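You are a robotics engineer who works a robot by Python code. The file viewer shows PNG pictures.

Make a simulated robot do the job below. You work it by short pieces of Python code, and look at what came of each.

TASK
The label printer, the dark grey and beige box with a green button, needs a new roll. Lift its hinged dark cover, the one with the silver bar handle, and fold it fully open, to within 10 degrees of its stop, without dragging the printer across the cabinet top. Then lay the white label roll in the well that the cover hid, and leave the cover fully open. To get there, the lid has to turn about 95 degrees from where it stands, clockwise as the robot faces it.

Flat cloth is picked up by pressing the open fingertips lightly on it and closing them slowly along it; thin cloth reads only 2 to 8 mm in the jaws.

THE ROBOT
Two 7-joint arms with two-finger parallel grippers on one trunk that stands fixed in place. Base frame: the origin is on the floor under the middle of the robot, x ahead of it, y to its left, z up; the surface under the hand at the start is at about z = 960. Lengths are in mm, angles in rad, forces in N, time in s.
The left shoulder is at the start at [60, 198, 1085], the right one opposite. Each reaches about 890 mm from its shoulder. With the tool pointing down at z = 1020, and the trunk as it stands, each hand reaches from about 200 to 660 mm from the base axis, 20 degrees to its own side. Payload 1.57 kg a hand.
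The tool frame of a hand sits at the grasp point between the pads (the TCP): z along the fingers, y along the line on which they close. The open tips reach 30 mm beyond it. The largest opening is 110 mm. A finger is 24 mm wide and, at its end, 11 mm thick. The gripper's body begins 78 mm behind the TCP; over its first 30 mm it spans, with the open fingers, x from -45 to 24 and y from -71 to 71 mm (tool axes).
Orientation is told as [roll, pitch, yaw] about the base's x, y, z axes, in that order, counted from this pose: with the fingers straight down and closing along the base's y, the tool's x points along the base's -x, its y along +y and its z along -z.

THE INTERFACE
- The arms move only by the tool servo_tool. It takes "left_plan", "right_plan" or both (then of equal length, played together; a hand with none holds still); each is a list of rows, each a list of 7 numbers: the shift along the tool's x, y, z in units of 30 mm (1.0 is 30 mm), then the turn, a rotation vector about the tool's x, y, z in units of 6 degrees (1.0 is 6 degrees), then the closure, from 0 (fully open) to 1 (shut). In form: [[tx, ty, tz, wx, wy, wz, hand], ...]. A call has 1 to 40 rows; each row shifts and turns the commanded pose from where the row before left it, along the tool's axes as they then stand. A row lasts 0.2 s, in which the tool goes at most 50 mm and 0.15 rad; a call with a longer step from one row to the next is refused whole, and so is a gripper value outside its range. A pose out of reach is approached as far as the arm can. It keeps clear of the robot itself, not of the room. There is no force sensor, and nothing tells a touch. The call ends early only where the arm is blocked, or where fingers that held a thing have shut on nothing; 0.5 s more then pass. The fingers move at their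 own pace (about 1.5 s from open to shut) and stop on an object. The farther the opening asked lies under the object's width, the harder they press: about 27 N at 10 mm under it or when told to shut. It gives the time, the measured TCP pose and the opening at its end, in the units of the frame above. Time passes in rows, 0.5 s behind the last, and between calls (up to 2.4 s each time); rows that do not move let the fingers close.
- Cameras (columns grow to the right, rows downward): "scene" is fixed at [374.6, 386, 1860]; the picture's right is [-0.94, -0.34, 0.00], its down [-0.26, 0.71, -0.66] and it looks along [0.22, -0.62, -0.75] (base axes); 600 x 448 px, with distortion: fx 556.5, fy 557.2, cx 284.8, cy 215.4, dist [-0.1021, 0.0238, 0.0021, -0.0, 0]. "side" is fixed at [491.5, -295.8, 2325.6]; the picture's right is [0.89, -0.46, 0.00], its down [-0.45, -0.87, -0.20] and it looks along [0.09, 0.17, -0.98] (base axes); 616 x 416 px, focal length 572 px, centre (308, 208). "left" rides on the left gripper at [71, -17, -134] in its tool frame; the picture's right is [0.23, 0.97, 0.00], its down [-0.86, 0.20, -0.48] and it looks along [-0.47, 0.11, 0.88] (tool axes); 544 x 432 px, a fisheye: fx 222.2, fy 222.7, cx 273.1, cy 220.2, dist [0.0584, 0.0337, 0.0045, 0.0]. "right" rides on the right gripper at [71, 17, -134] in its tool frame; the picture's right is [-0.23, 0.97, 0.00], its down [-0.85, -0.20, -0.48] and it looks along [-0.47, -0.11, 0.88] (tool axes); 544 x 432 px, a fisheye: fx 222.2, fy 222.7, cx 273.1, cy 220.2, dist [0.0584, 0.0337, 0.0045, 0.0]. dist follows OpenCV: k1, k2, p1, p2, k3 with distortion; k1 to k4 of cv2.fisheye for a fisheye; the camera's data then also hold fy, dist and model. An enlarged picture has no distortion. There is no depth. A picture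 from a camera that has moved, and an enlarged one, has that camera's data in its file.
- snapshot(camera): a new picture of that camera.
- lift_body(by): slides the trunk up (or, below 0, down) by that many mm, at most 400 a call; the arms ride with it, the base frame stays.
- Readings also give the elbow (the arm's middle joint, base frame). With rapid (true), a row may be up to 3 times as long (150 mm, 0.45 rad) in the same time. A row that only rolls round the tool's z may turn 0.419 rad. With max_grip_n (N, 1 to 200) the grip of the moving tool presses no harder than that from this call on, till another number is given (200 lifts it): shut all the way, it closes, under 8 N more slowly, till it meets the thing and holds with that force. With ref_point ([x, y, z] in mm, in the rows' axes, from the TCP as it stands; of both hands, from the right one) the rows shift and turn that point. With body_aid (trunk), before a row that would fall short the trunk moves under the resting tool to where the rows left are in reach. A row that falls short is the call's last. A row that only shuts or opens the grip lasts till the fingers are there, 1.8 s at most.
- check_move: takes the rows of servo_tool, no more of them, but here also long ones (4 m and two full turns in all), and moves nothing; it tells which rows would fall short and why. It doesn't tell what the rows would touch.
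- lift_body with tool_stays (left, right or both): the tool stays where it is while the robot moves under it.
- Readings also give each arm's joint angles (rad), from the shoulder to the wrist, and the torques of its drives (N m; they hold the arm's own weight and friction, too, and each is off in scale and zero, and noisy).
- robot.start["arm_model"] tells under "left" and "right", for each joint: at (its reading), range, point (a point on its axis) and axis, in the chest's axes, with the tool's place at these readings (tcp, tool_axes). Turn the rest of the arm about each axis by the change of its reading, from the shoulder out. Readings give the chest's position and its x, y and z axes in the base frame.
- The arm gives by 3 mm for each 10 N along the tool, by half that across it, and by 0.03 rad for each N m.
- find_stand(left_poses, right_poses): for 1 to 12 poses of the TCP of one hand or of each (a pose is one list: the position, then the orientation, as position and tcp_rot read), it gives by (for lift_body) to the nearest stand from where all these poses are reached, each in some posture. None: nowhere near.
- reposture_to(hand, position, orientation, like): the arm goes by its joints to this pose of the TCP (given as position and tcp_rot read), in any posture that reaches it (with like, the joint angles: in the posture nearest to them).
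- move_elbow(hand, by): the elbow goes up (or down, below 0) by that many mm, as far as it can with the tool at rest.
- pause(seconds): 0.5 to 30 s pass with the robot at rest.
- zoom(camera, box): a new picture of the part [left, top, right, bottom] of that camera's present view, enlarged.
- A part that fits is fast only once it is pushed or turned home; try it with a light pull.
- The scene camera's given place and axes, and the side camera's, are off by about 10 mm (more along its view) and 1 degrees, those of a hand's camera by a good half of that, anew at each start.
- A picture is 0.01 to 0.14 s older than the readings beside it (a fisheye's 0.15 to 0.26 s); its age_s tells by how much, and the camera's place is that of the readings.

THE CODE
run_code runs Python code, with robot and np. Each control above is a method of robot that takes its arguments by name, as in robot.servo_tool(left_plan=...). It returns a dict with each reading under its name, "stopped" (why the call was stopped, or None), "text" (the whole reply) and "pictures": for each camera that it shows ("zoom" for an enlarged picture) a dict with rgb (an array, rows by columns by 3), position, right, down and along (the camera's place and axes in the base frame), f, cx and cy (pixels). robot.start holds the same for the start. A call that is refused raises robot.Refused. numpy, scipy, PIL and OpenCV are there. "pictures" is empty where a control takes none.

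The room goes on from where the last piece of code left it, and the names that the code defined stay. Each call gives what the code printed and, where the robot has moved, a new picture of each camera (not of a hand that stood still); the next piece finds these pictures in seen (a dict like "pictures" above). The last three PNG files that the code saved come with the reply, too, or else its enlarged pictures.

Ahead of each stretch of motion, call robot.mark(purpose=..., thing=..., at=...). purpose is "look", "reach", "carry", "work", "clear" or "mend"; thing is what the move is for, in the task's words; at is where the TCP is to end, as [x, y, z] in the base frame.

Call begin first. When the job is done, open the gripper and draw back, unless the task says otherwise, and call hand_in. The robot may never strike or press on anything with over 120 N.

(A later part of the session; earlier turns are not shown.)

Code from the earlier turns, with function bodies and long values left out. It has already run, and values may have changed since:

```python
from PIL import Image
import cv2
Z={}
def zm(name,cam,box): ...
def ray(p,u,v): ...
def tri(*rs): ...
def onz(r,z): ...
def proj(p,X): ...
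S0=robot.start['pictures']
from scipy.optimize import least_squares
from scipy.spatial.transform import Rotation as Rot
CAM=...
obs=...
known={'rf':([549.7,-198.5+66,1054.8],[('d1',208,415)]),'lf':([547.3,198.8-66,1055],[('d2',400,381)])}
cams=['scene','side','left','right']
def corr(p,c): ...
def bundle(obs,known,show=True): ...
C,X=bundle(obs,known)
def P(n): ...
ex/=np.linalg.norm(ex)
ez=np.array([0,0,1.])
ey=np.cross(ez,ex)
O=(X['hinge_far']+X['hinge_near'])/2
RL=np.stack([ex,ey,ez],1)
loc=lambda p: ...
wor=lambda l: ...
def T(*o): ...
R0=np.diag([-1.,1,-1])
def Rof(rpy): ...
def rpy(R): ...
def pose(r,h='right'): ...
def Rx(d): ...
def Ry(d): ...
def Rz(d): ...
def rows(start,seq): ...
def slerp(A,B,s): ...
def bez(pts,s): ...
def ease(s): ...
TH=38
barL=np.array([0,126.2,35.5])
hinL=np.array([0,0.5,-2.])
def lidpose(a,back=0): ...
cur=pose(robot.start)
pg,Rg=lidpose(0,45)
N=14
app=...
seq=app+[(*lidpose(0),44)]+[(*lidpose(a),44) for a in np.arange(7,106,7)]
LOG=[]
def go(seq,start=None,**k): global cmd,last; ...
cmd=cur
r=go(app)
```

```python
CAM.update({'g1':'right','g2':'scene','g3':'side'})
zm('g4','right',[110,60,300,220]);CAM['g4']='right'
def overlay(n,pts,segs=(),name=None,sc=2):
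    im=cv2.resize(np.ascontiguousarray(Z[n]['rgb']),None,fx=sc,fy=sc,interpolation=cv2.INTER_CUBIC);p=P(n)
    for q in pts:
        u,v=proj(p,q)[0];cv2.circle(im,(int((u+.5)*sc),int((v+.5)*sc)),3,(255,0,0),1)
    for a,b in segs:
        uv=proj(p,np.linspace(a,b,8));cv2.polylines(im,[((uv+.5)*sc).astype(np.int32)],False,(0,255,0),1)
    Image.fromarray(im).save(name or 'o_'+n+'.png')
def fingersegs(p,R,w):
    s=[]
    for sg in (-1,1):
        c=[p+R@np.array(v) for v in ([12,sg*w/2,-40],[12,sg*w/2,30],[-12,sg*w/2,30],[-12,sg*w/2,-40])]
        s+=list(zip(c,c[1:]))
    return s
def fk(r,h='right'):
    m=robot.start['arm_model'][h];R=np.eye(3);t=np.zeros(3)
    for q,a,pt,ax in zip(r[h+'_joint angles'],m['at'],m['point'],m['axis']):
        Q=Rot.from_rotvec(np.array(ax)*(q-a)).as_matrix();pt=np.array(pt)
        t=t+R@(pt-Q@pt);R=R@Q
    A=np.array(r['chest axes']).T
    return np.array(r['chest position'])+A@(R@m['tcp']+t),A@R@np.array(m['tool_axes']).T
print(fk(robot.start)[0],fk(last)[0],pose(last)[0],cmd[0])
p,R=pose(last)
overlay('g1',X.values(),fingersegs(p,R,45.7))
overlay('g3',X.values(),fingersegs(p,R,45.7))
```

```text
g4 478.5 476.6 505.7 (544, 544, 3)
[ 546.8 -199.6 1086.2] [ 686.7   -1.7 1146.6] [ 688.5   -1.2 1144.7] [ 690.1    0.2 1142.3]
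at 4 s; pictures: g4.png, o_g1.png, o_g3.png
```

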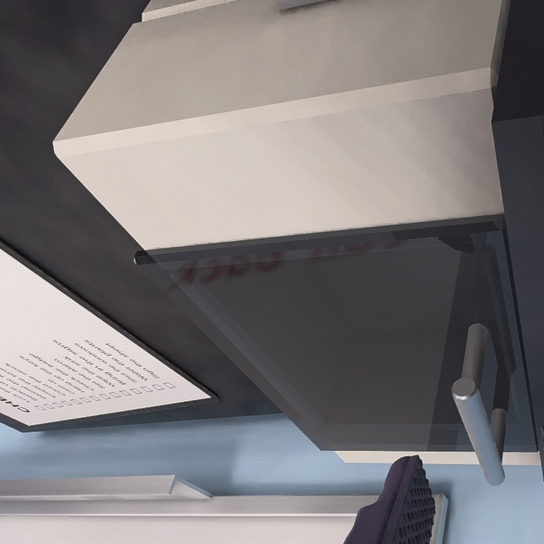

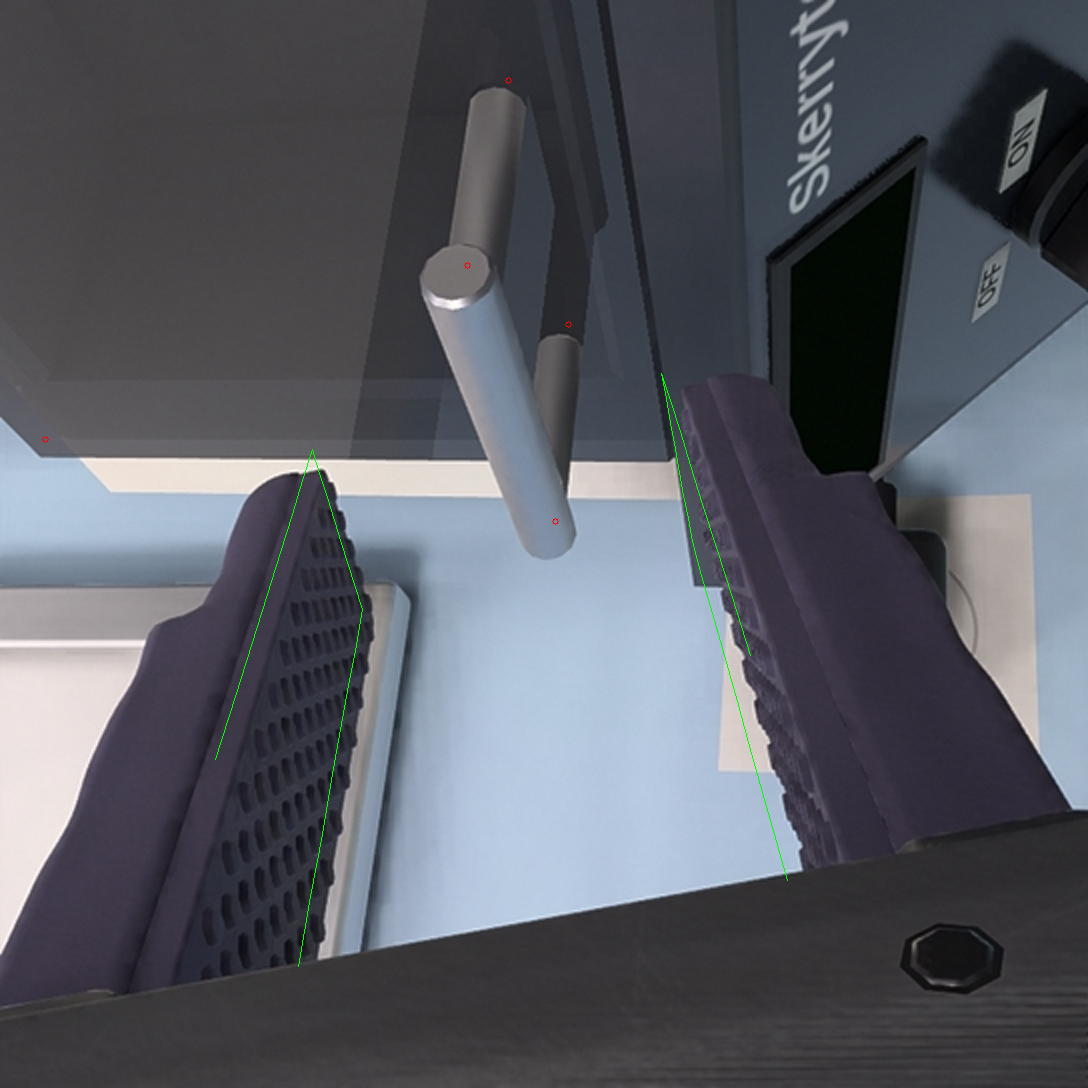

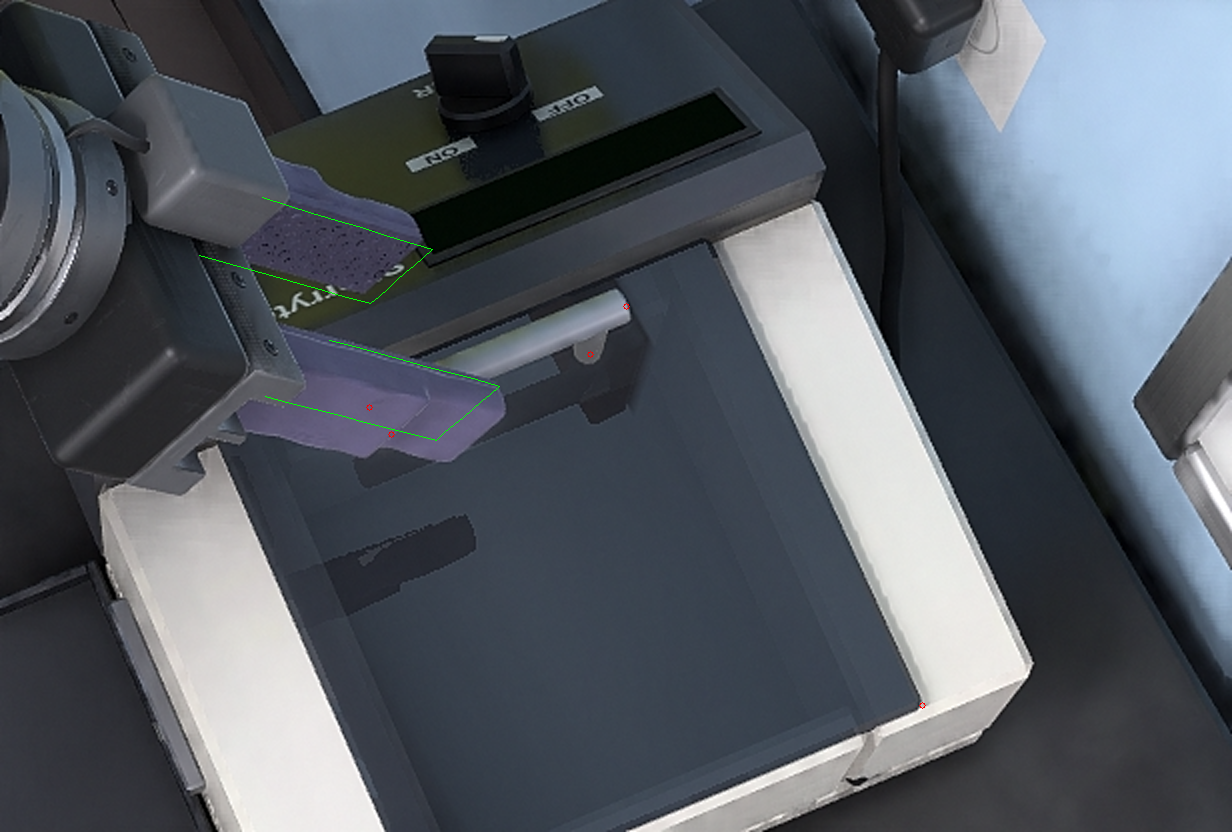

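```python
Z['r1']=seen['right'];CAM['r1']='right'
POSE={'p0':pose(robot.start),'p1':pose(last)}
GRP={n:'p0' for n in CAM if CAM[n]=='right'}
GRP.update({'g1':'p1','g4':'p1','r1':'p1'})
obs['bar_near']+=[('g1',228,136)]
obs['bar_far']+=[('g1',274,266)]
obs['post_near_base']+=[('g1',249,54)]
obs['post_far_base']+=[('g1',280,172)]
obs['hinge_near']+=[('g4',135,258)]
obs['hinge_far']+=[('g4',321,447)]
# symmetric features in the tool frame: name -> (initial xyz, [(pic,u,v,sign,width)])
sym={'tip':([10,0.5,29],[('g1',162,235,-1,45.7),('g1',341,194,1,45.7),('d3',275,416,-1,110),('a3',39,143,1,110)]),
     'bolt_in':([23,25,-83],[('r1',196,296,-1,0),('r1',343.5,272.5,1,0)]),
     'bolt_out':([23,45,-83],[('r1',150.5,301,-1,0),('r1',404,258,1,0)])}
def bundle2():
    names=list(obs);sn=list(sym);pn=list(POSE)
    x0=np.concatenate([C[c] for c in cams]+[X[k] if k in X else tri(*[ray(P(n),u,v) for n,u,v in obs[k]])[0] for k in names]+[np.array(sym[k][0],float) for k in sn]+[np.zeros(6) for k in pn])
    sig={'scene':[7,7,12,.012,.012,.012],'side':[7,7,12,.012,.012,.012],'left':[3.5,3.5,5,.007,.007,.007],'right':[3.5,3.5,5,.007,.007,.007]}
    o1=24+3*len(names);o2=o1+3*len(sn)
    used=set(n for k in obs for n,_,_ in obs[k])|set(n for k in known for n,_,_ in known[k][1])
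    def res(x,det=False):
        C={c:x[6*i:6*i+6] for i,c in enumerate(cams)}
        D={k:x[o2+6*i:o2+6*i+6] for i,k in enumerate(pn)}
        r=[C[c]/sig[c] for c in cams]+[D[k]/[1,1,1,.002,.002,.002] for k in pn]
        PP={n:corr(Z[n],C[CAM[n]]+(D[GRP[n]] if n in GRP else 0)) for n in used}
        for i,k in enumerate(names+list(known)):
            Xk=x[24+3*i:27+3*i] if k in obs else np.array(known[k][0])
            for n,u,v in (obs[k] if k in obs else known[k][1]):
                dist=np.linalg.norm(Xk-PP[n]['position']);s=max(1.0,(0.6 if k in obs else 2)*PP[n]['f']/dist)
                e=proj(PP[n],Xk)[0]-[u,v];r.append(e/s)
                if det and np.abs(e/s).max()>1: print('  ',k,n,e,round(s,1))
        for i,k in enumerate(sn):
            f=x[o1+3*i:o1+3*i+3];r.append((f-sym[k][0])/([1.5,1,1.5] if k=='tip' else [3,15,5]))
            for n,u,v,sg,w in sym[k][1]:
                p,R=POSE[GRP[n]];e=proj(corr(Z[n],C['right']),p+R@[f[0],sg*(w/2+f[1]),f[2]])[0]-[u,v];r.append(e/1.2)
                if det: print('  sym',k,n,e,f)
        return np.concatenate(r)
    s=least_squares(res,x0,loss='soft_l1',f_scale=2,x_scale='jac');res(s.x,True)
    Cn={c:s.x[6*i:6*i+6] for i,c in enumerate(cams)}
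    for c in cams: print(c,Cn[c][:3],np.degrees(Cn[c][3:]))
    D={k:s.x[o2+6*i:o2+6*i+6] for i,k in enumerate(pn)};print(D)
    return Cn,{k:s.x[24+3*i:27+3*i] for i,k in enumerate(names)},D
C2,X2,D=bundle2()
for k in X2: print(k,X2[k],X2[k]-X[k])
p,R=POSE['p1']
A=corr(Z['g1'],C2['right']+D['p1']);B=corr(Z['g1'],C2['right'])
def cR(a): return np.stack([a['right'],a['down'],a['along']],1)
for k in ('bar_near','bar_far'):
    w=B['position']+cR(B)@cR(A).T@(X2[k]-A['position']);print(k,'in tool',R.T@(w-p))
for n in ('g1','r1','s_right','d3'):
    p,R=POSE[GRP[n]];print(n,R.T@(Z[n]['position']-p))
```

```text
tray_l z2 [-1.2 -0.7] 1.0
   tray_l c2 [-0.6  1.1] 1.0
   bar_near a1 [-0.2  1.9] 1.4
   bar_near a2 [0.4 2. ] 1.1
   bar_near g1 [0.9 2.5] 2.3
   post_near_base a2 [ 0.3 -1.1] 1.1
   post_far_base a2 [ 0.3 -1.2] 1.1
   cab_corner s_side [0.6 1. ] 1.0
  sym tip g1 [-2.1 -1.9] [11.   0.7 28.7]
  sym tip g1 [-0.6 -0.7] [11.   0.7 28.7]
  sym tip d3 [2.4 2.4] [11.   0.7 28.7]
  sym tip a3 [0.8 2.8] [11.   0.7 28.7]
  sym bolt_in r1 [0.1 0.1] [ 22.4  25.3 -86.5]
  sym bolt_in r1 [ 0.  -0.1] [ 22.4  25.3 -86.5]
  sym bolt_out r1 [-0.1 -0.5] [ 21.8  46.4 -86. ]
  sym bolt_out r1 [0.1 0.3] [ 21.8  46.4 -86. ]
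scene [1.8 1.6 1.4] [ 0.1  0.4 -0.1]
side [ 7.7  3.3 -6.6] [-0.   0.8  0.3]
left [-4.9  5.1  1.4] [-0.3  0.  -0.1]
right [-1.4  1.4 -2.9] [-0.2 -0.2  0.1]
{'p0': array([ 0.1,  0.4, -0. , -0. , -0. , -0. ]), 'p1': array([ 0.6, -0.5, -0.6,  0. ,  0. ,  0. ])}
roll [ 489.3 -247.7  988.9] [-0.5 -1.3 -0.3]
tray_r [513.9 -77.4 972.5] [-0.  -1.3  0.4]
tray_l [521.6  23.  970.2] [ 0.1 -1.4  0.4]
bar_near [ 686.4  -13.1 1099.7] [-0.  -2.1  0.1]
bar_far [ 761.2  -20.1 1099.3] [-0.1 -2.1  1. ]
hinge_near [ 638.5 -135.1 1063.8] [-0.2 -1.7  0.5]
hinge_far [ 785.7 -149.2 1063.8] [-0.3 -2.1  0.4]
post_near_base [ 693.8  -13.8 1065.7] [-0.1 -1.8  2.5]
post_far_base [ 753.1  -19.2 1065.6] [-0.3 -1.9  2.4]
cab_corner [463.4  84.6 955.1] [ 0.3 -1.4  0.4]
bar_near in tool [28.7 -1.  36.4]
bar_far in tool [-30.3  -0.7  82.9]
g1 [  72.4   15.8 -134.5]
r1 [  72.4   15.8 -134.5]
s_right [  74.5   15.7 -135.5]
d3 [  74.5   15.7 -135.5]
at 4 s; pictures: none, as the robot has not moved
```

```python
def orth(R): u,_,vt=np.linalg.svd(R);return u@vt
p0,Rt0=fk(robot.start);Rt0=orth(Rt0)
cT=Rt0.T@(S0['right']['position']-p0);cRt=Rt0.T@orth(cR(S0['right']))
print(cT,cRt*100)
def campose(pic):
    R=orth(cR(pic))@cRt.T;return pic['position']-R@cT,R
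POSE={'p0':campose(S0['right']),'p1':campose(Z['g1'])}
print(POSE['p1'][0],fk(last)[0],cmd[0],np.degrees(Rot.from_matrix(POSE['p1'][1]@cmd[1].T).as_rotvec())*10)
known={'rf':(p0+[0,66,-29],[('d1',208,415)]),'lf':(fk(robot.start,'left')[0]+[0,-66,-29],[('d2',400,381)])}
C2,X2,D=bundle2()
for k in X2: print(k,X2[k],X2[k]-X[k])
p,R=POSE['p1']
A=corr(Z['g1'],C2['right']+D['p1']);B=corr(Z['g1'],C2['right'])
for k in ('bar_near','bar_far'):
    w=B['position']+cR(B)@cR(A).T@(X2[k]-A['position']);print(k,'in tool',R.T@(w-p),R.T@(X2[k]-p))
zm('g5','right',[125,105,175,150]);CAM['g5']='right';GRP['g5']='p1'
```

```text
[  71.2   16.5 -134.4] [[-22.7 -85.7 -46.3]
 [ 97.4 -19.9 -10.8]
 [  0.  -47.6  88. ]]
[ 687.6   -1.9 1144.5] [ 686.7   -1.7 1146.6] [ 690.1    0.2 1142.3] [ 1.2 -0.8 -1.6]
   tray_l z2 [-1.1 -0.6] 1.0
   tray_l c2 [-0.6  1.1] 1.0
   bar_near a1 [-0.3  2. ] 1.4
   bar_near a2 [0.3 2. ] 1.1
   bar_near g1 [0.7 2.5] 2.3
   post_near_base a2 [ 0.2 -1.1] 1.1
   post_far_base a2 [ 0.3 -1.2] 1.1
   cab_corner s_side [0.6 1. ] 1.0
   lf d2 [-0.4 -4.6] 4.4
  sym tip g1 [-0.4 -0.4] [10.7  0.7 29.1]
  sym tip g1 [-0.   0.5] [10.7  0.7 29.1]
  sym tip d3 [ 0.2 -0.2] [10.7  0.7 29.1]
  sym tip a3 [-0.   0.6] [10.7  0.7 29.1]
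  sym bolt_in r1 [0.1 0.2] [ 22.2  25.4 -87. ]
  sym bolt_in r1 [-0.  -0.3] [ 22.2  25.4 -87. ]
  sym bolt_out r1 [-0.  -0.2] [ 21.8  46.5 -86.7]
  sym bolt_out r1 [0.  0.1] [ 21.8  46.5 -86.7]
scene [ 2.1  1.2 -0.1] [ 0.1  0.5 -0.1]
side [ 7.   3.8 -8.8] [-0.   0.8  0.5]
left [-5.1  4.3  0.6] [-0.3 -0.   0. ]
right [-2.   0.9 -4.2] [-0.2 -0.4  0.2]
{'p0': array([ 0.1,  0.1, -0.1, -0. , -0. , -0. ]), 'p1': array([ 0.5, -0.1, -0.4,  0. ,  0. , -0. ])}
roll [ 487.3 -248.6  989.5] [-2.5 -2.2  0.3]
tray_r [512.3 -78.1 972.7] [-1.6 -2.   0.7]
tray_l [520.3  22.4 970.4] [-1.2 -2.1  0.6]
bar_near [ 685.2  -14.1 1100. ] [-1.2 -3.   0.3]
bar_far [ 760.1  -21.3 1099.5] [-1.1 -3.2  1.2]
hinge_near [ 637.  -136.2 1064. ] [-1.7 -2.8  0.7]
hinge_far [ 784.4 -150.6 1064. ] [-1.6 -3.5  0.5]
post_near_base [ 692.6  -14.8 1065.8] [-1.3 -2.8  2.6]
post_far_base [ 752.   -20.4 1065.7] [-1.4 -3.   2.5]
cab_corner [462.1  84.  955.3] [-1.  -1.9  0.6]
bar_near in tool [29.2 -1.1 36. ] [29.4 -0.5 35.7]
bar_far in tool [-29.8  -1.   82.7] [-29.6  -0.4  82.5]
g5 1617.9 1319.4 1060.4 (544, 544, 3)
at 4 s; pictures: g5.png
```

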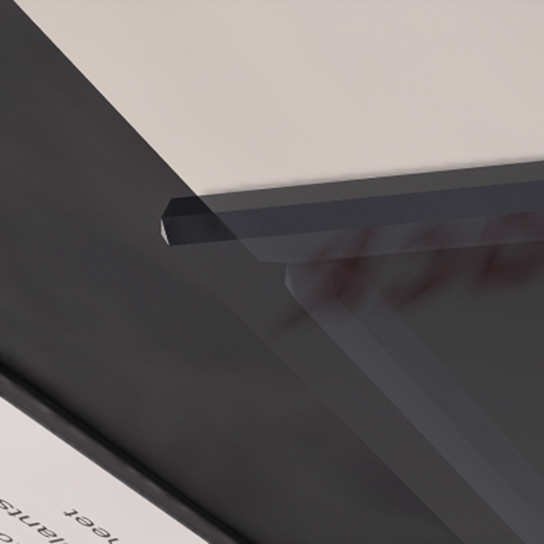

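```python
C,X=C2,X2
ex=X['hinge_far']-X['hinge_near'];ex[2]=0;ex/=np.linalg.norm(ex);ey=np.cross(ez,ex)
O=(X['hinge_far']+X['hinge_near'])/2;RL=np.stack([ex,ey,ez],1)
barL=loc((X['bar_near']+X['bar_far'])/2)+[0,-0.5,0];hinL=np.array([0,-0.3,-1.])
print(O,barL,np.degrees(np.arctan2(ex[1],ex[0])))
cmd=campose(Z['g1'])
g,Rg=lidpose(0)
seq=[(cmd[0]+(g-cmd[0])*s,slerp(cmd[1],Rg,s),w) for s,w in ((.2,40),(.55,34),(.85,28),(1,24))]+[(g,Rg,0)]
print(np.array(rows(cmd,seq)).sum(0)*[30,30,30,6,6,6,0])
r=go(seq,max_grip_n=10)
def hz(n,box):
    p=zm(n,'right',box);CAM[n]='right';t,R=campose(p)
    with np.printoptions(precision=2): print('cam-tcp err',RL.T@(t-cmd[0]),'fk err',RL.T@(fk(last)[0]-cmd[0]),'rot',np.degrees(RL.T@Rot.from_matrix(R@cmd[1].T).as_rotvec()))
    return p
def sz(n,cam,box): zm(n,cam,box);CAM[n]=cam
hz('h1',[200,130,360,290])
sz('h2','side',[285,115,405,215])
```

```text
[ 710.7 -143.4 1064. ] [ -0.3 125.8  35.7] -5.604006695216533
[-0.  -0.8 47.2  0.2  0.1  0.   0. ]
stopped None pos [ 717.2  -14.  1108. ] err [ 1.67  1.   -0.87] rot err deg [-0.43  0.    0.1 ] w 9.5
 q [-0.661, 0.902, -0.25, 0.949, -0.742, 1.089, 0.698] tau [-6.33, -13.38, 2.12, -5.46, -0.75, 0.14, -0.17] elbow [274.3, -109.9, 1293.1] chest [2.8, 0.0, 1085.0]
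h1 695.4 246.7 308.7 (544, 544, 3)
cam-tcp err [ 0.3   2.15 -0.19] fk err [-0.49  1.6   1.87] rot [-0.45 -0.19  0.3 ]
h2 2377.3 154.1 386.9 (416, 616, 3)
at 7 s; pictures: scene, right, side, h1.png, h2.png
```

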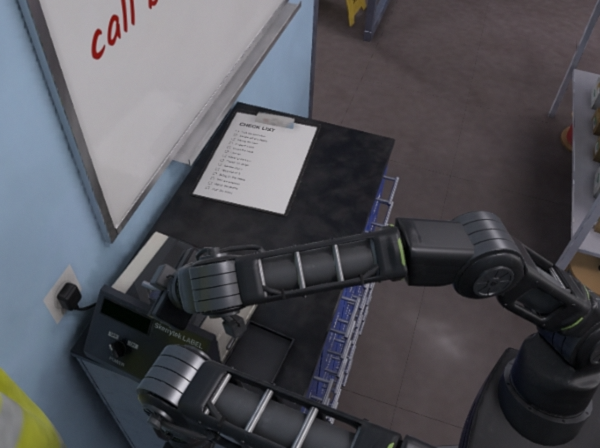

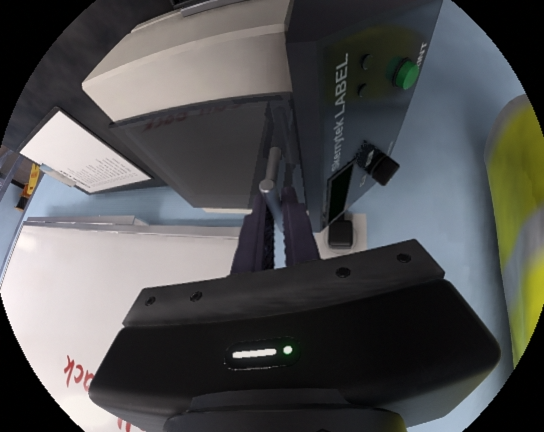

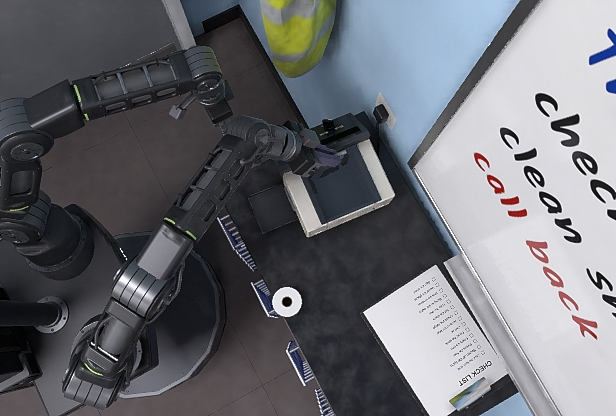

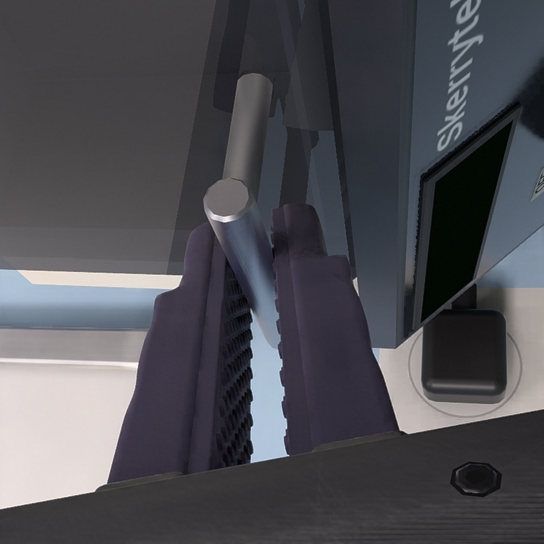

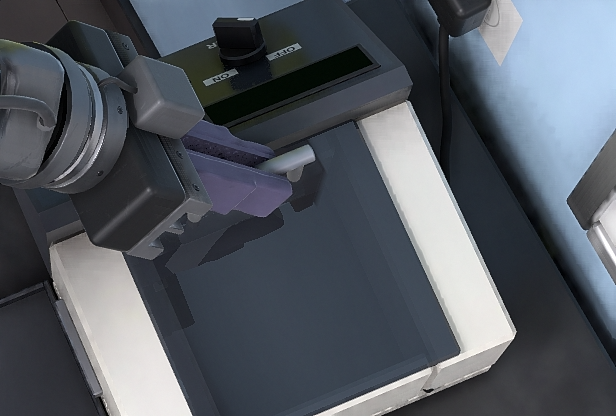

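```python
robot.mark(purpose='work',thing='hinged dark cover of the label printer',at=[float(v) for v in lidpose(95)[0]])
angs=[1,3,6,10,14,18,22,26,30,34,38,42,46,49,50]
r=go([(*lidpose(a),0) for a in angs])
def jac(r,h='right'):
    m=robot.start['arm_model'][h];R=np.eye(3);t=np.zeros(3);A=np.array(r['chest axes']).T;c=np.array(r['chest position']);out=[]
    for q,a,pt,ax in zip(r[h+'_joint angles'],m['at'],m['point'],m['axis']):
        pt=np.array(pt);out.append((c+A@(R@pt+t),A@R@ax))
        Q=Rot.from_rotvec(np.array(ax)*(q-a)).as_matrix();t=t+R@(pt-Q@pt);R=R@Q
    return out
def wrist(r):
    J=jac(r);p,R=fk(r)
    with np.printoptions(precision=2):
        for i in (4,5):
            l=np.cross(J[i][1],p+12*R[:,2]-J[i][0])/1000
            print('  j',i+1,'tau',r['right_joint torques'][i],'lever(local)',RL.T@l)
for q in [robot.start]+LOG: wrist(q);print()
def shift(a,b,box):
    x0,y0,x1,y1=box
    A=cv2.cvtColor(Z[a]['rgb'],cv2.COLOR_RGB2GRAY).astype(np.float32);B=cv2.cvtColor(Z[b]['rgb'],cv2.COLOR_RGB2GRAY).astype(np.float32)
    M=np.array([[1,0,x0],[0,1,y0]],np.float32)
    cc,M=cv2.findTransformECC(A[y0:y1,x0:x1],B,M,cv2.MOTION_TRANSLATION)
    return round(cc,2),round(float(M[0,2]-x0),2),round(float(M[1,2]-y0),2)
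hz('i1',[200,130,360,290])
sz('i2','side',[285,115,405,215]);sz('i3','scene',[70,210,310,400])
print(shift('g3','i2',(480,290,540,370)),shift('z1','i3',(60,230,200,380)))
```

```text
stopped None pos [ 709.   -86.7 1193.7] err [0.84 3.46 1.02] rot err deg [-0.06 -0.21  0.24] w 9.6
 q [-0.513, 0.625, -0.166, 1.028, -0.567, 1.038, 0.548] tau [-3.74, -10.67, 1.9, -5.25, -1.04, 0.64, -0.22] elbow [248.0, -184.6, 1336.6] chest [2.4, 0.1, 1085.1]
  j 5 tau 0.02 lever(local) [-0.07  0.24 -0.  ]
  j 6 tau 0.2 lever(local) [-0.24 -0.07 -0.  ]

  j 5 tau -0.86 lever(local) [-0.12  0.15 -0.14]
  j 6 tau -0.14 lever(local) [-0.15 -0.19 -0.07]

  j 5 tau -0.75 lever(local) [-0.11  0.14 -0.13]
  j 6 tau 0.14 lever(local) [-0.15 -0.19 -0.07]

  j 5 tau -1.04 lever(local) [-0.09  0.19 -0.07]
  j 6 tau 0.64 lever(local) [-0.17 -0.14 -0.13]

i1 695.4 246.7 308.7 (544, 544, 3)
cam-tcp err [0.24 3.53 1.99] fk err [-0.59  3.17  3.41] rot [-0.14 -0.37  0.28]
i2 2377.3 154.1 386.9 (416, 616, 3)
i3 1279.8 523.8 12.9 (447, 600, 3)
(1.0, 0.13, 0.12) (1.0, 0.01, 0.03)
at 10 s; pictures: scene, right, side, i1.png, i2.png, i3.png
```

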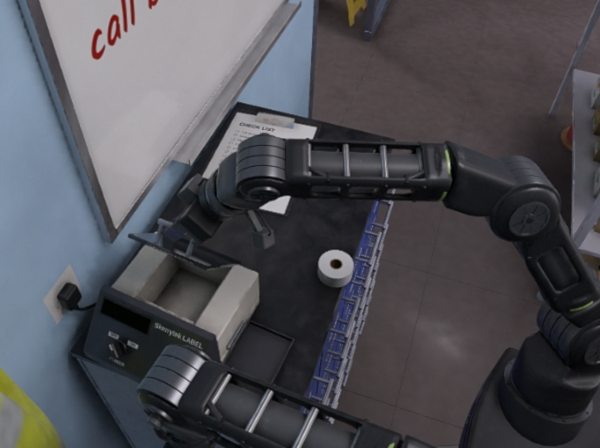

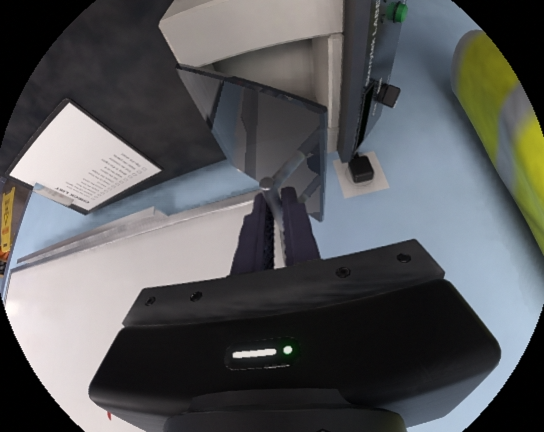

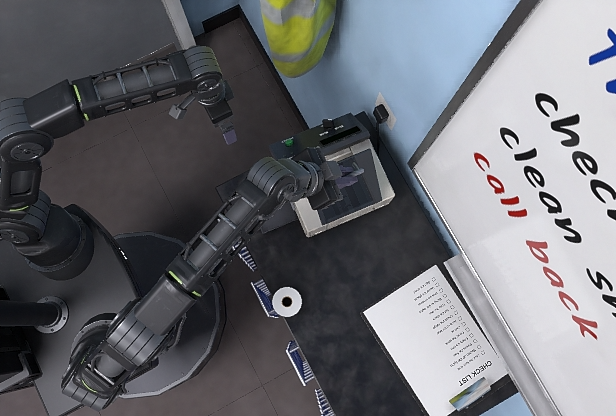

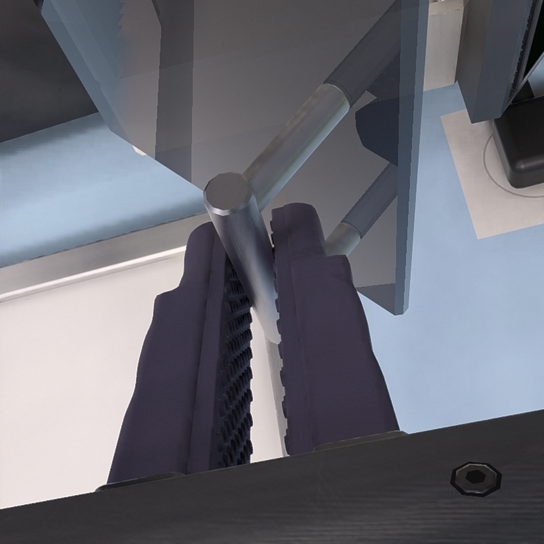

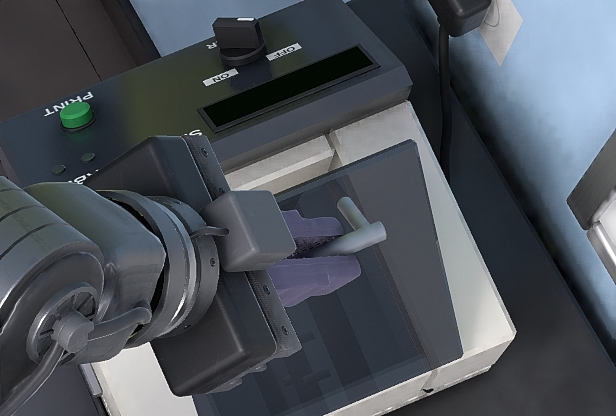

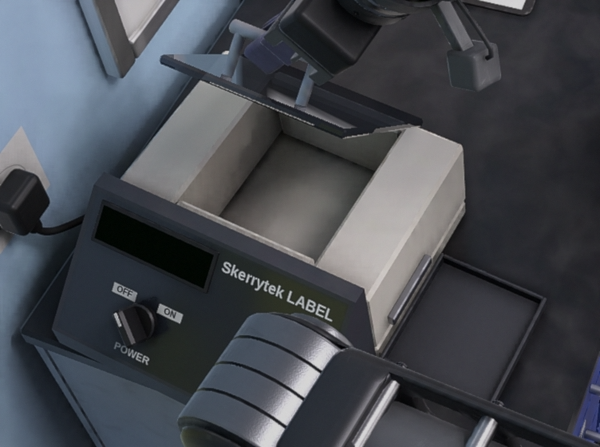

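```python
cmd=campose(Z['i1'])
angs=[51,54,58,62,66,70,74,78,82,86,89,91,92]
r=go([(*lidpose(a,1.0),0) for a in angs])
wrist(r)
hz('j1',[190,60,370,290])
sz('j2','side',[285,150,405,250]);sz('j3','scene',[90,150,290,340])
sz('tmp','scene',[70,210,310,400]);print(shift('z1','tmp',(60,230,200,380)))
def lidsegs(a):
    f=lambda l:wor(hinL+Rx(a)@(np.array(l)-hinL))
    c=[f(v) for v in ([-74,0,0],[-74,143.5,0],[74,143.5,0],[74,0,0])]
    return list(zip(c,c[1:]))+[(f(barL+[-37.5,0,0]),f(barL+[37.5,0,0]))]
for n in ('j1','j2','j3'): overlay(n,[],lidsegs(92))
```

```text
stopped None pos [ 700.3 -193.8 1198.9] err [ 2.5  -4.35  2.62] rot err deg [-0.14 -0.49 -0.36] w 9.8
 q [0.012, 0.344, 0.058, 1.312, 0.12, 0.75, 0.15] tau [-5.93, -7.83, 4.09, -1.37, 0.4, 2.04, 0.02] elbow [198.1, -293.1, 1345.6] chest [3.9, -0.3, 1084.3]
  j 5 tau 0.4 lever(local) [-0.02  0.15  0.08]
  j 6 tau 2.04 lever(local) [-0.2   0.06 -0.15]
j1 446.4 253.5 392.3 (544, 544, 3)
cam-tcp err [ 0.2  -4.66  1.51] fk err [ 0.85 -3.8   3.74] rot [-0.12 -0.66 -0.48]
j2 2377.3 154.1 241.3 (416, 616, 3)
j3 1289.8 523.4 154.0 (447, 600, 3)
tmp 1279.8 523.8 12.9 (447, 600, 3)
(1.0, 0.14, -0.07)
at 13 s; pictures: scene, right, side, o_j1.png, o_j2.png, o_j3.png
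```

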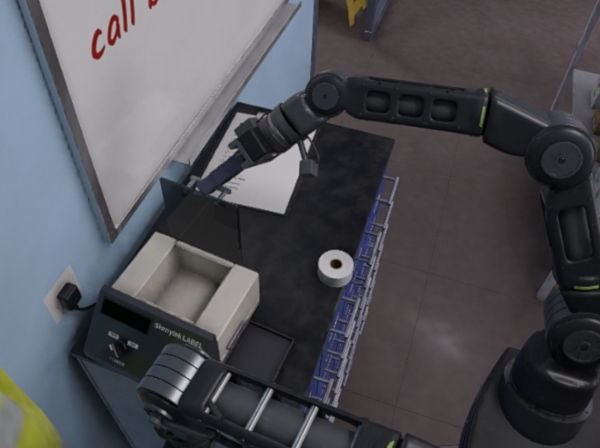

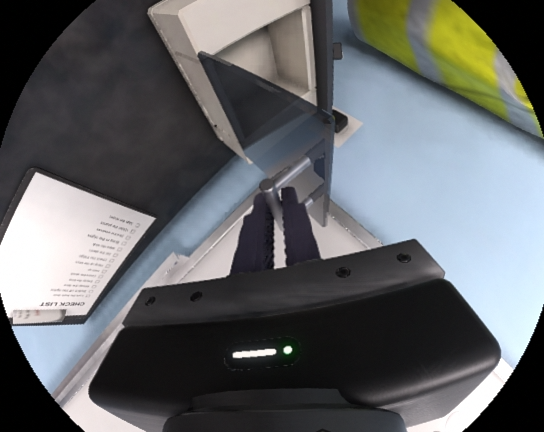

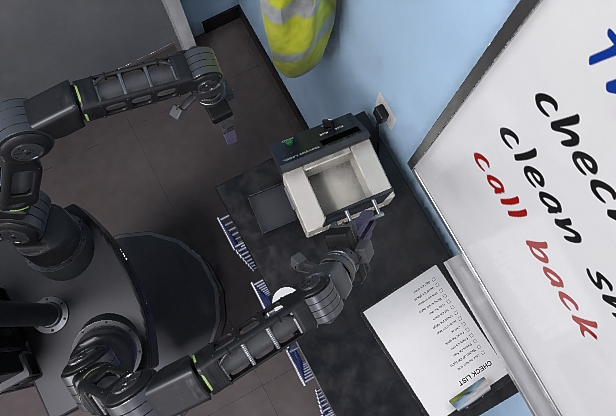

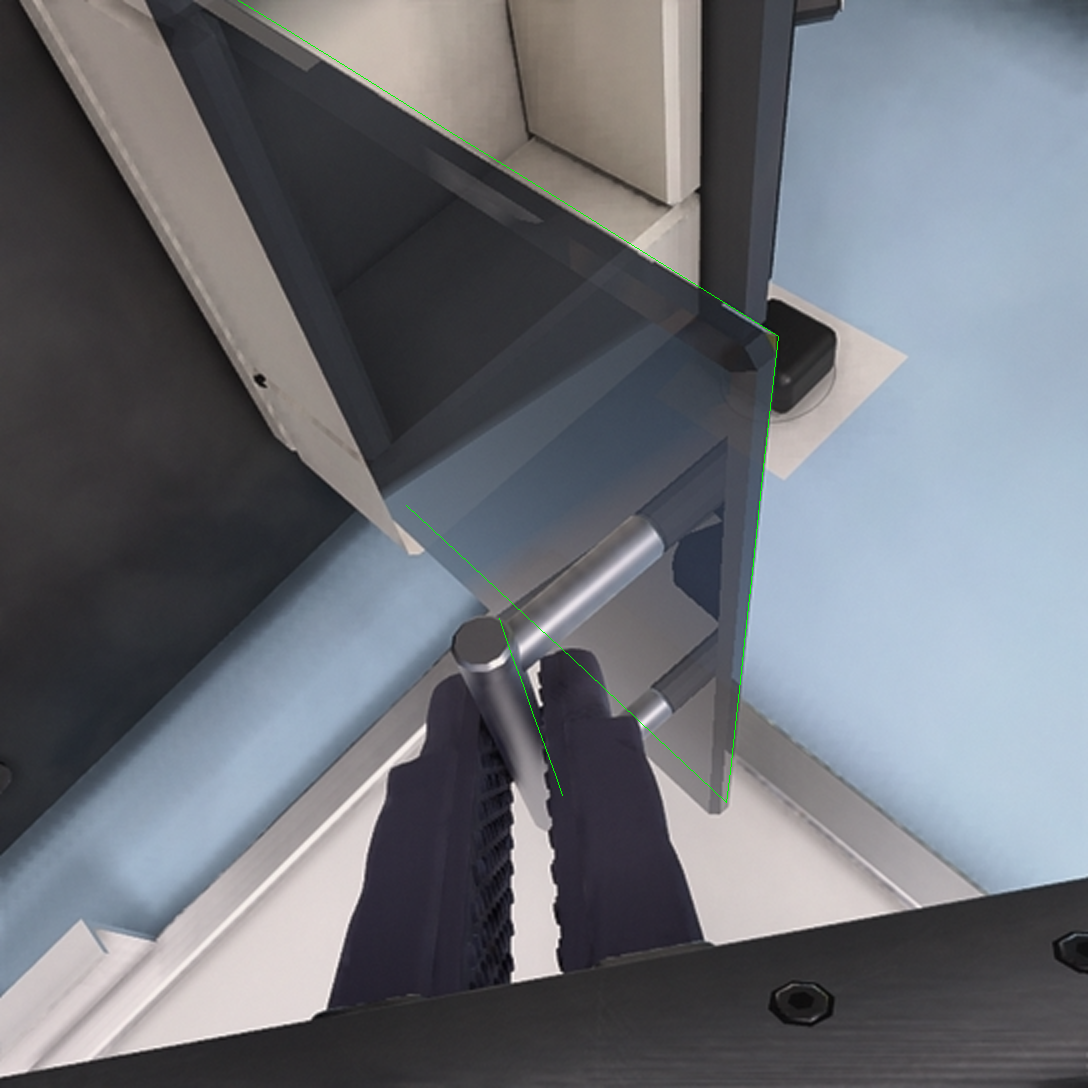

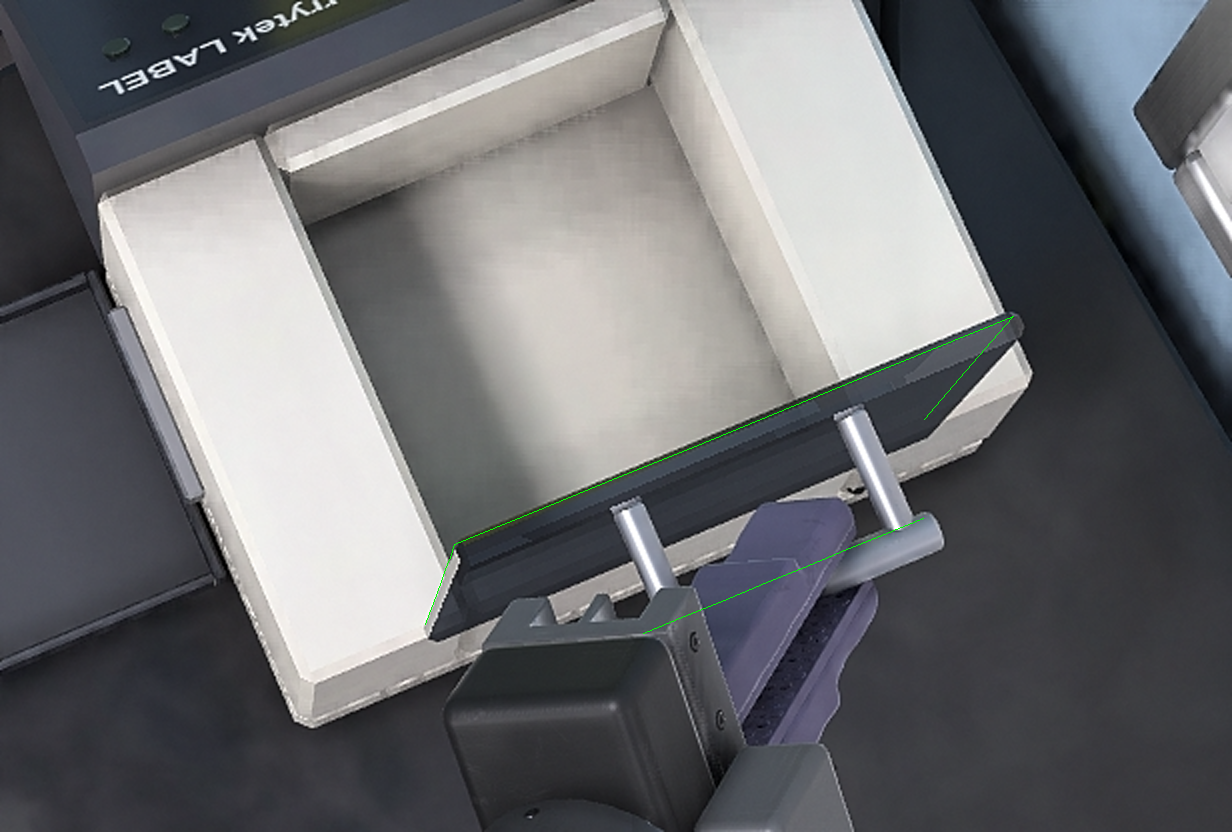

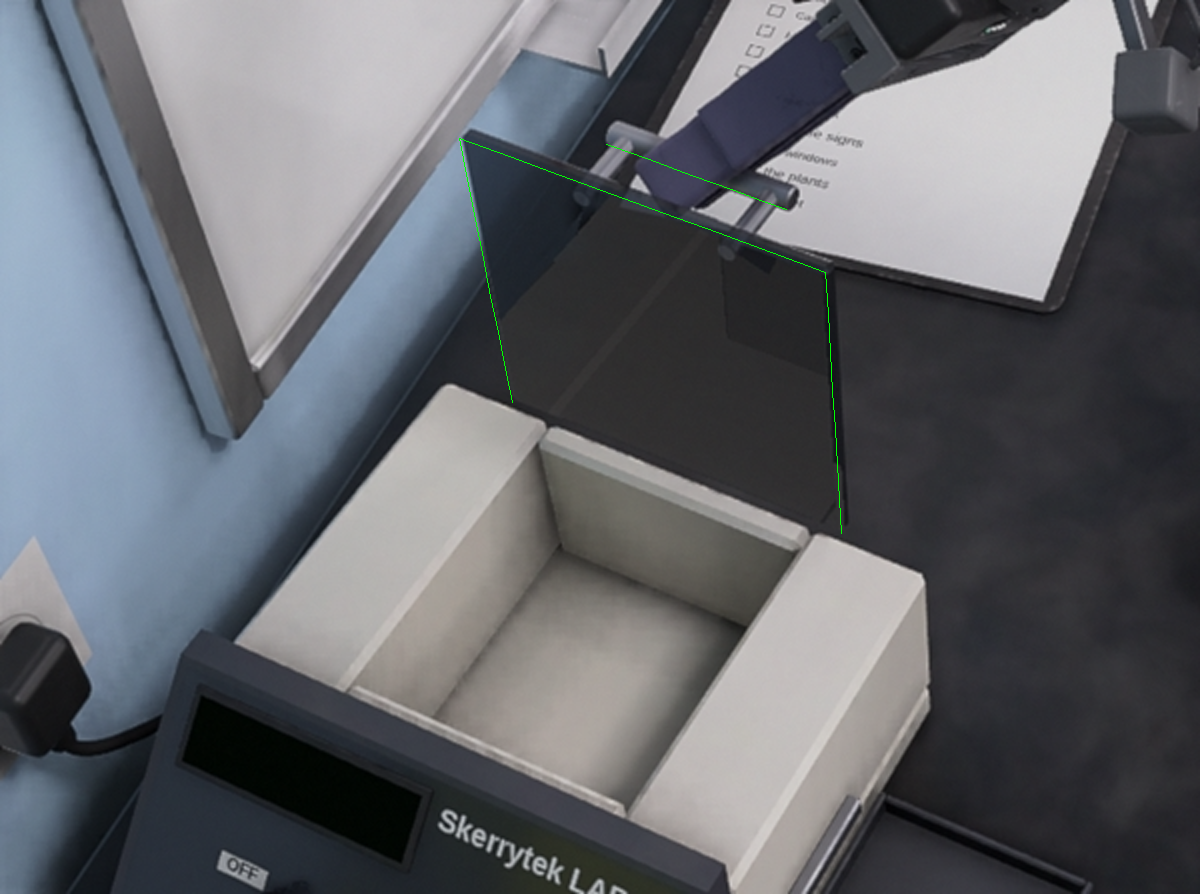

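```python
sz('k1','side',[330,185,400,237]);sz('k2','scene',[150,165,250,240])
print('floor far front',T(('j2',651/2,83/2),('j1',529/2,137/2)))
for z in (995,1000,1005):
    print(z,loc(onz(ray(P('j3'),560/2,547/2),z)),loc(onz(ray(P('j2'),651/2,83/2),z)))
print('rim far back',loc(onz(ray(P('j3'),541/2,445/2),1057)),'rim far front',loc(onz(ray(P('j2'),667/2,17/2),1057)),'rim near front',loc(onz(ray(P('j2'),288/2,172/2),1057)))
```

```text
k1 4571.8 -148.0 184.0 (416, 616, 3)
k2 3298.4 805.3 300.7 (447, 600, 3)
floor far front (array([782.7, -18. , 983.3]), array([ 59.4, 131.8, -80.8]), array([1.7, 1.7]))
995 [ 53.3  12.5 -69. ] [ 56.  130.4 -69. ]
1000 [ 50.7  15.3 -64. ] [ 55.1 129.3 -64. ]
1005 [ 48.1  18.1 -59. ] [ 54.1 128.1 -59. ]
rim far back [54.9  8.3 -7. ] rim far front [ 56.  131.9  -7. ] rim near front [-59.1 131.   -7. ]
at 13 s; pictures: k1.png, k2.png
```

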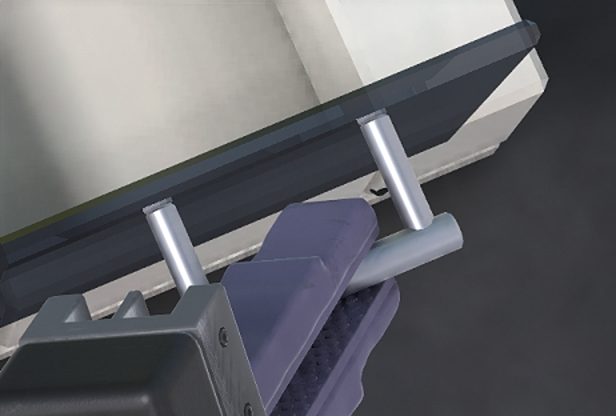

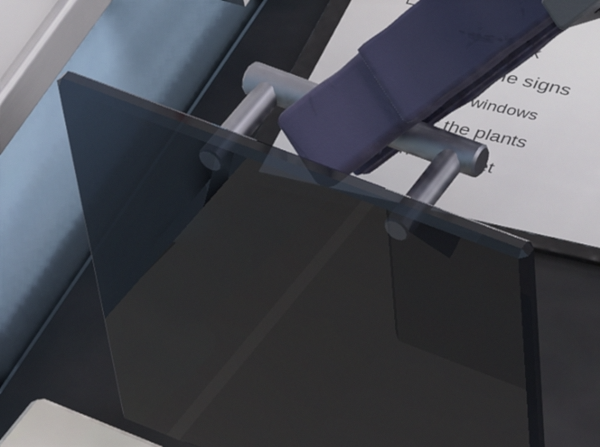

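```python
b_far=T(('k1',453,229),('k2',250,75));print(b_far)
print('lid top far',T(('k1',533,33),('k2',63,77)),'lid bottom far',T(('k1',455,151),('k2',127,414)))
base=cmd
def arc(da,up=0):
    Q=RL@Rx(da)@RL.T;h=wor(hinL)
    return h+Q@(base[0]+[0,0,up]-h),Q@base[1]
r=go([(*arc(0.3,1),18),(*arc(0.6,1.5),18),(*arc(1,2),18),(*arc(1.3,2),18)])
wrist(r)
hz('l1',[190,60,370,290])
sz('l2','side',[330,185,400,237]);sz('l3','scene',[150,165,250,240])
```

```text
(array([ 743.3, -192.5, 1190.3]), array([ 37.3, -45.7, 126.3]), array([0.5, 0.5]))
lid top far (array([ 782.7, -159.8, 1206.7]), array([ 73.3,  -9.3, 142.7]), array([0.5, 0.5])) lid bottom far (array([ 785.6, -159.5, 1056.9]), array([76.2, -8.7, -7.2]), array([1.1, 1.1]))
stopped None pos [ 697.5 -194.1 1194.4] err [ 0.   -1.61 -2.78] rot err deg [-0.2   0.32 -0.21] w 17.9
 q [0.028, 0.349, 0.065, 1.312, 0.147, 0.759, 0.14] tau [-5.59, -10.26, 3.73, -5.64, 0.55, -0.63, 0.01] elbow [199.8, -295.5, 1342.8] chest [3.5, -0.1, 1084.2]
  j 5 tau 0.55 lever(local) [-0.02  0.15  0.09]
  j 6 tau -0.63 lever(local) [-0.2   0.06 -0.15]
l1 446.4 253.5 392.3 (544, 544, 3)
cam-tcp err [-1.19 -1.19 -2.46] fk err [-0.41 -0.88 -1.07] rot [-0.24  0.17 -0.35]
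l2 4571.8 -148.0 184.0 (416, 616, 3)
l3 3298.4 805.3 300.7 (447, 600, 3)
at 15 s; pictures: scene, right, side, l1.png, l2.png, l3.png
```

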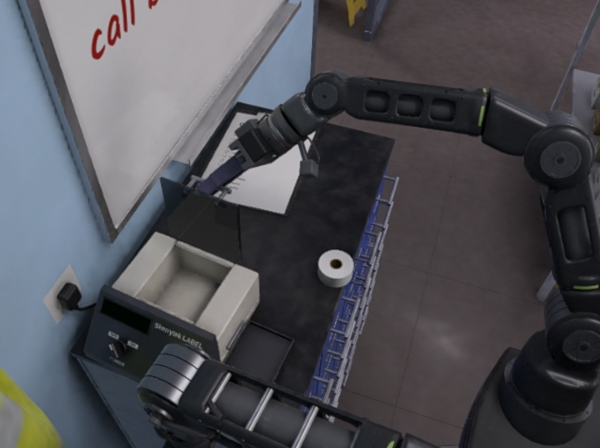

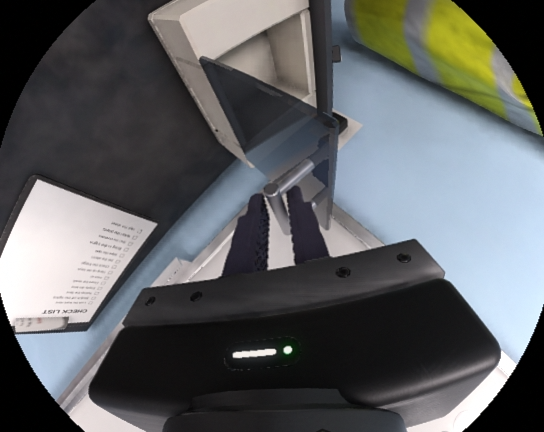

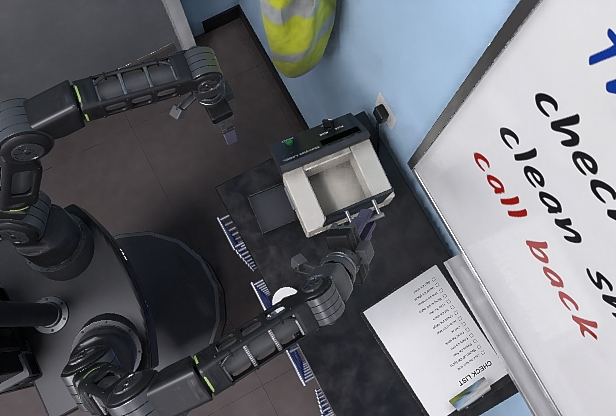

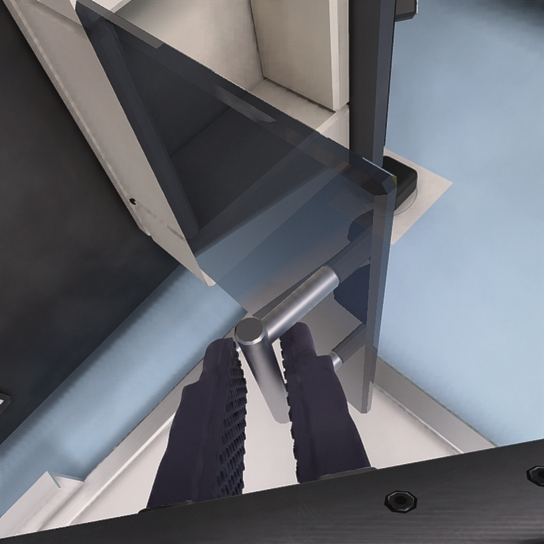

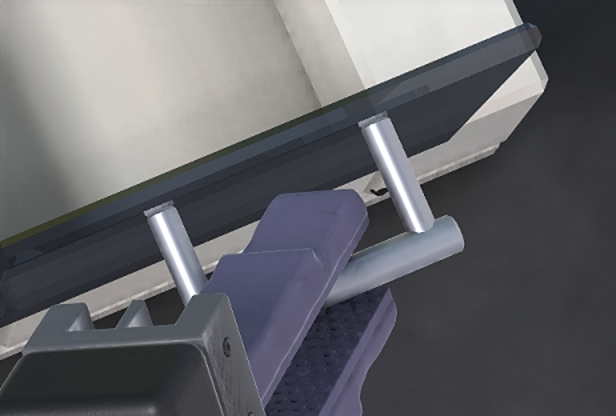

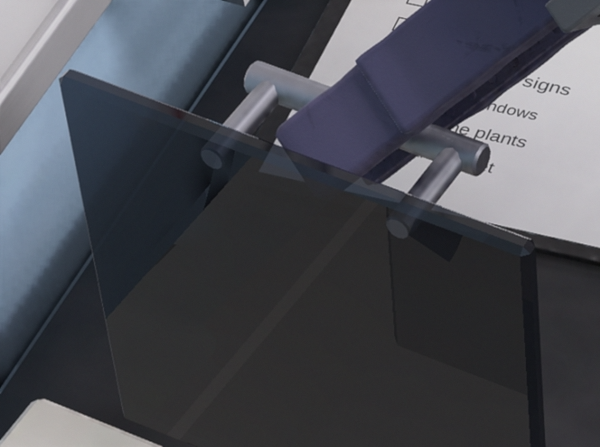

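```python
def lidang(n):
    # bar far end, tracked in the side zoom against k1
    A=cv2.cvtColor(Z['k1']['rgb'],cv2.COLOR_RGB2GRAY)[205:262,415:472];B=cv2.cvtColor(Z[n]['rgb'],cv2.COLOR_RGB2GRAY)
    m=cv2.matchTemplate(B,A,cv2.TM_CCOEFF_NORMED);_,mx,_,(u,v)=cv2.minMaxLoc(m);u+=453-415;v+=229-205
    h=np.array([0,-2.2,0]);aa=np.arange(80,130,.1)
    uv=proj(P(n),[wor(h+Rx(a)@(np.array([37.4,126.2,35.7])-h)) for a in aa]);d=np.linalg.norm(uv-[u,v],axis=1)
    return round(mx,2),(u,v),round(float(aa[d.argmin()]),1),round(float(d.min()),1)
print(lidang('k1'),lidang('l2'))
r=go([(*arc(a,3),18) for a in (2.2,3.2,4.2,4.8)])
wrist(r)
sz('tmp','scene',[70,210,310,400]);print(shift('z1','tmp',(60,230,200,380)))
hz('m1',[190,60,370,290])
sz('m2','side',[330,185,400,237]);sz('m3','scene',[150,165,250,240])
print(lidang('m2'))
```

```text
(1.0, (453, 229), 93.4, 1.6) (1.0, (454, 232), 93.7, 1.5)
stopped None pos [ 697.9 -201.1 1193.3] err [ 1.2  -0.47 -1.59] rot err deg [-0.13  0.3  -0.37] w 18.0
 q [0.091, 0.344, 0.094, 1.328, 0.243, 0.752, 0.077] tau [-4.71, -10.54, 3.86, -5.62, 0.54, -0.39, -0.08] elbow [198.7, -302.4, 1342.5] chest [3.5, -0.2, 1084.2]
  j 5 tau 0.54 lever(local) [-0.01  0.14  0.1 ]
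  j 6 tau -0.39 lever(local) [-0.2   0.08 -0.13]
tmp 1279.8 523.8 12.9 (447, 600, 3)
(1.0, 0.15, -0.09)
m1 446.4 253.5 392.3 (544, 544, 3)
cam-tcp err [-1.28  0.21 -2.87] fk err [-0.27 -0.62 -1.08] rot [-0.09  0.14 -0.44]
m2 4571.8 -148.0 184.0 (416, 616, 3)
m3 3298.4 805.3 300.7 (447, 600, 3)
(0.99, (460, 247), 95.6, 2.0)
at 16 s; pictures: scene, right, side, m1.png, m2.png, m3.png
```

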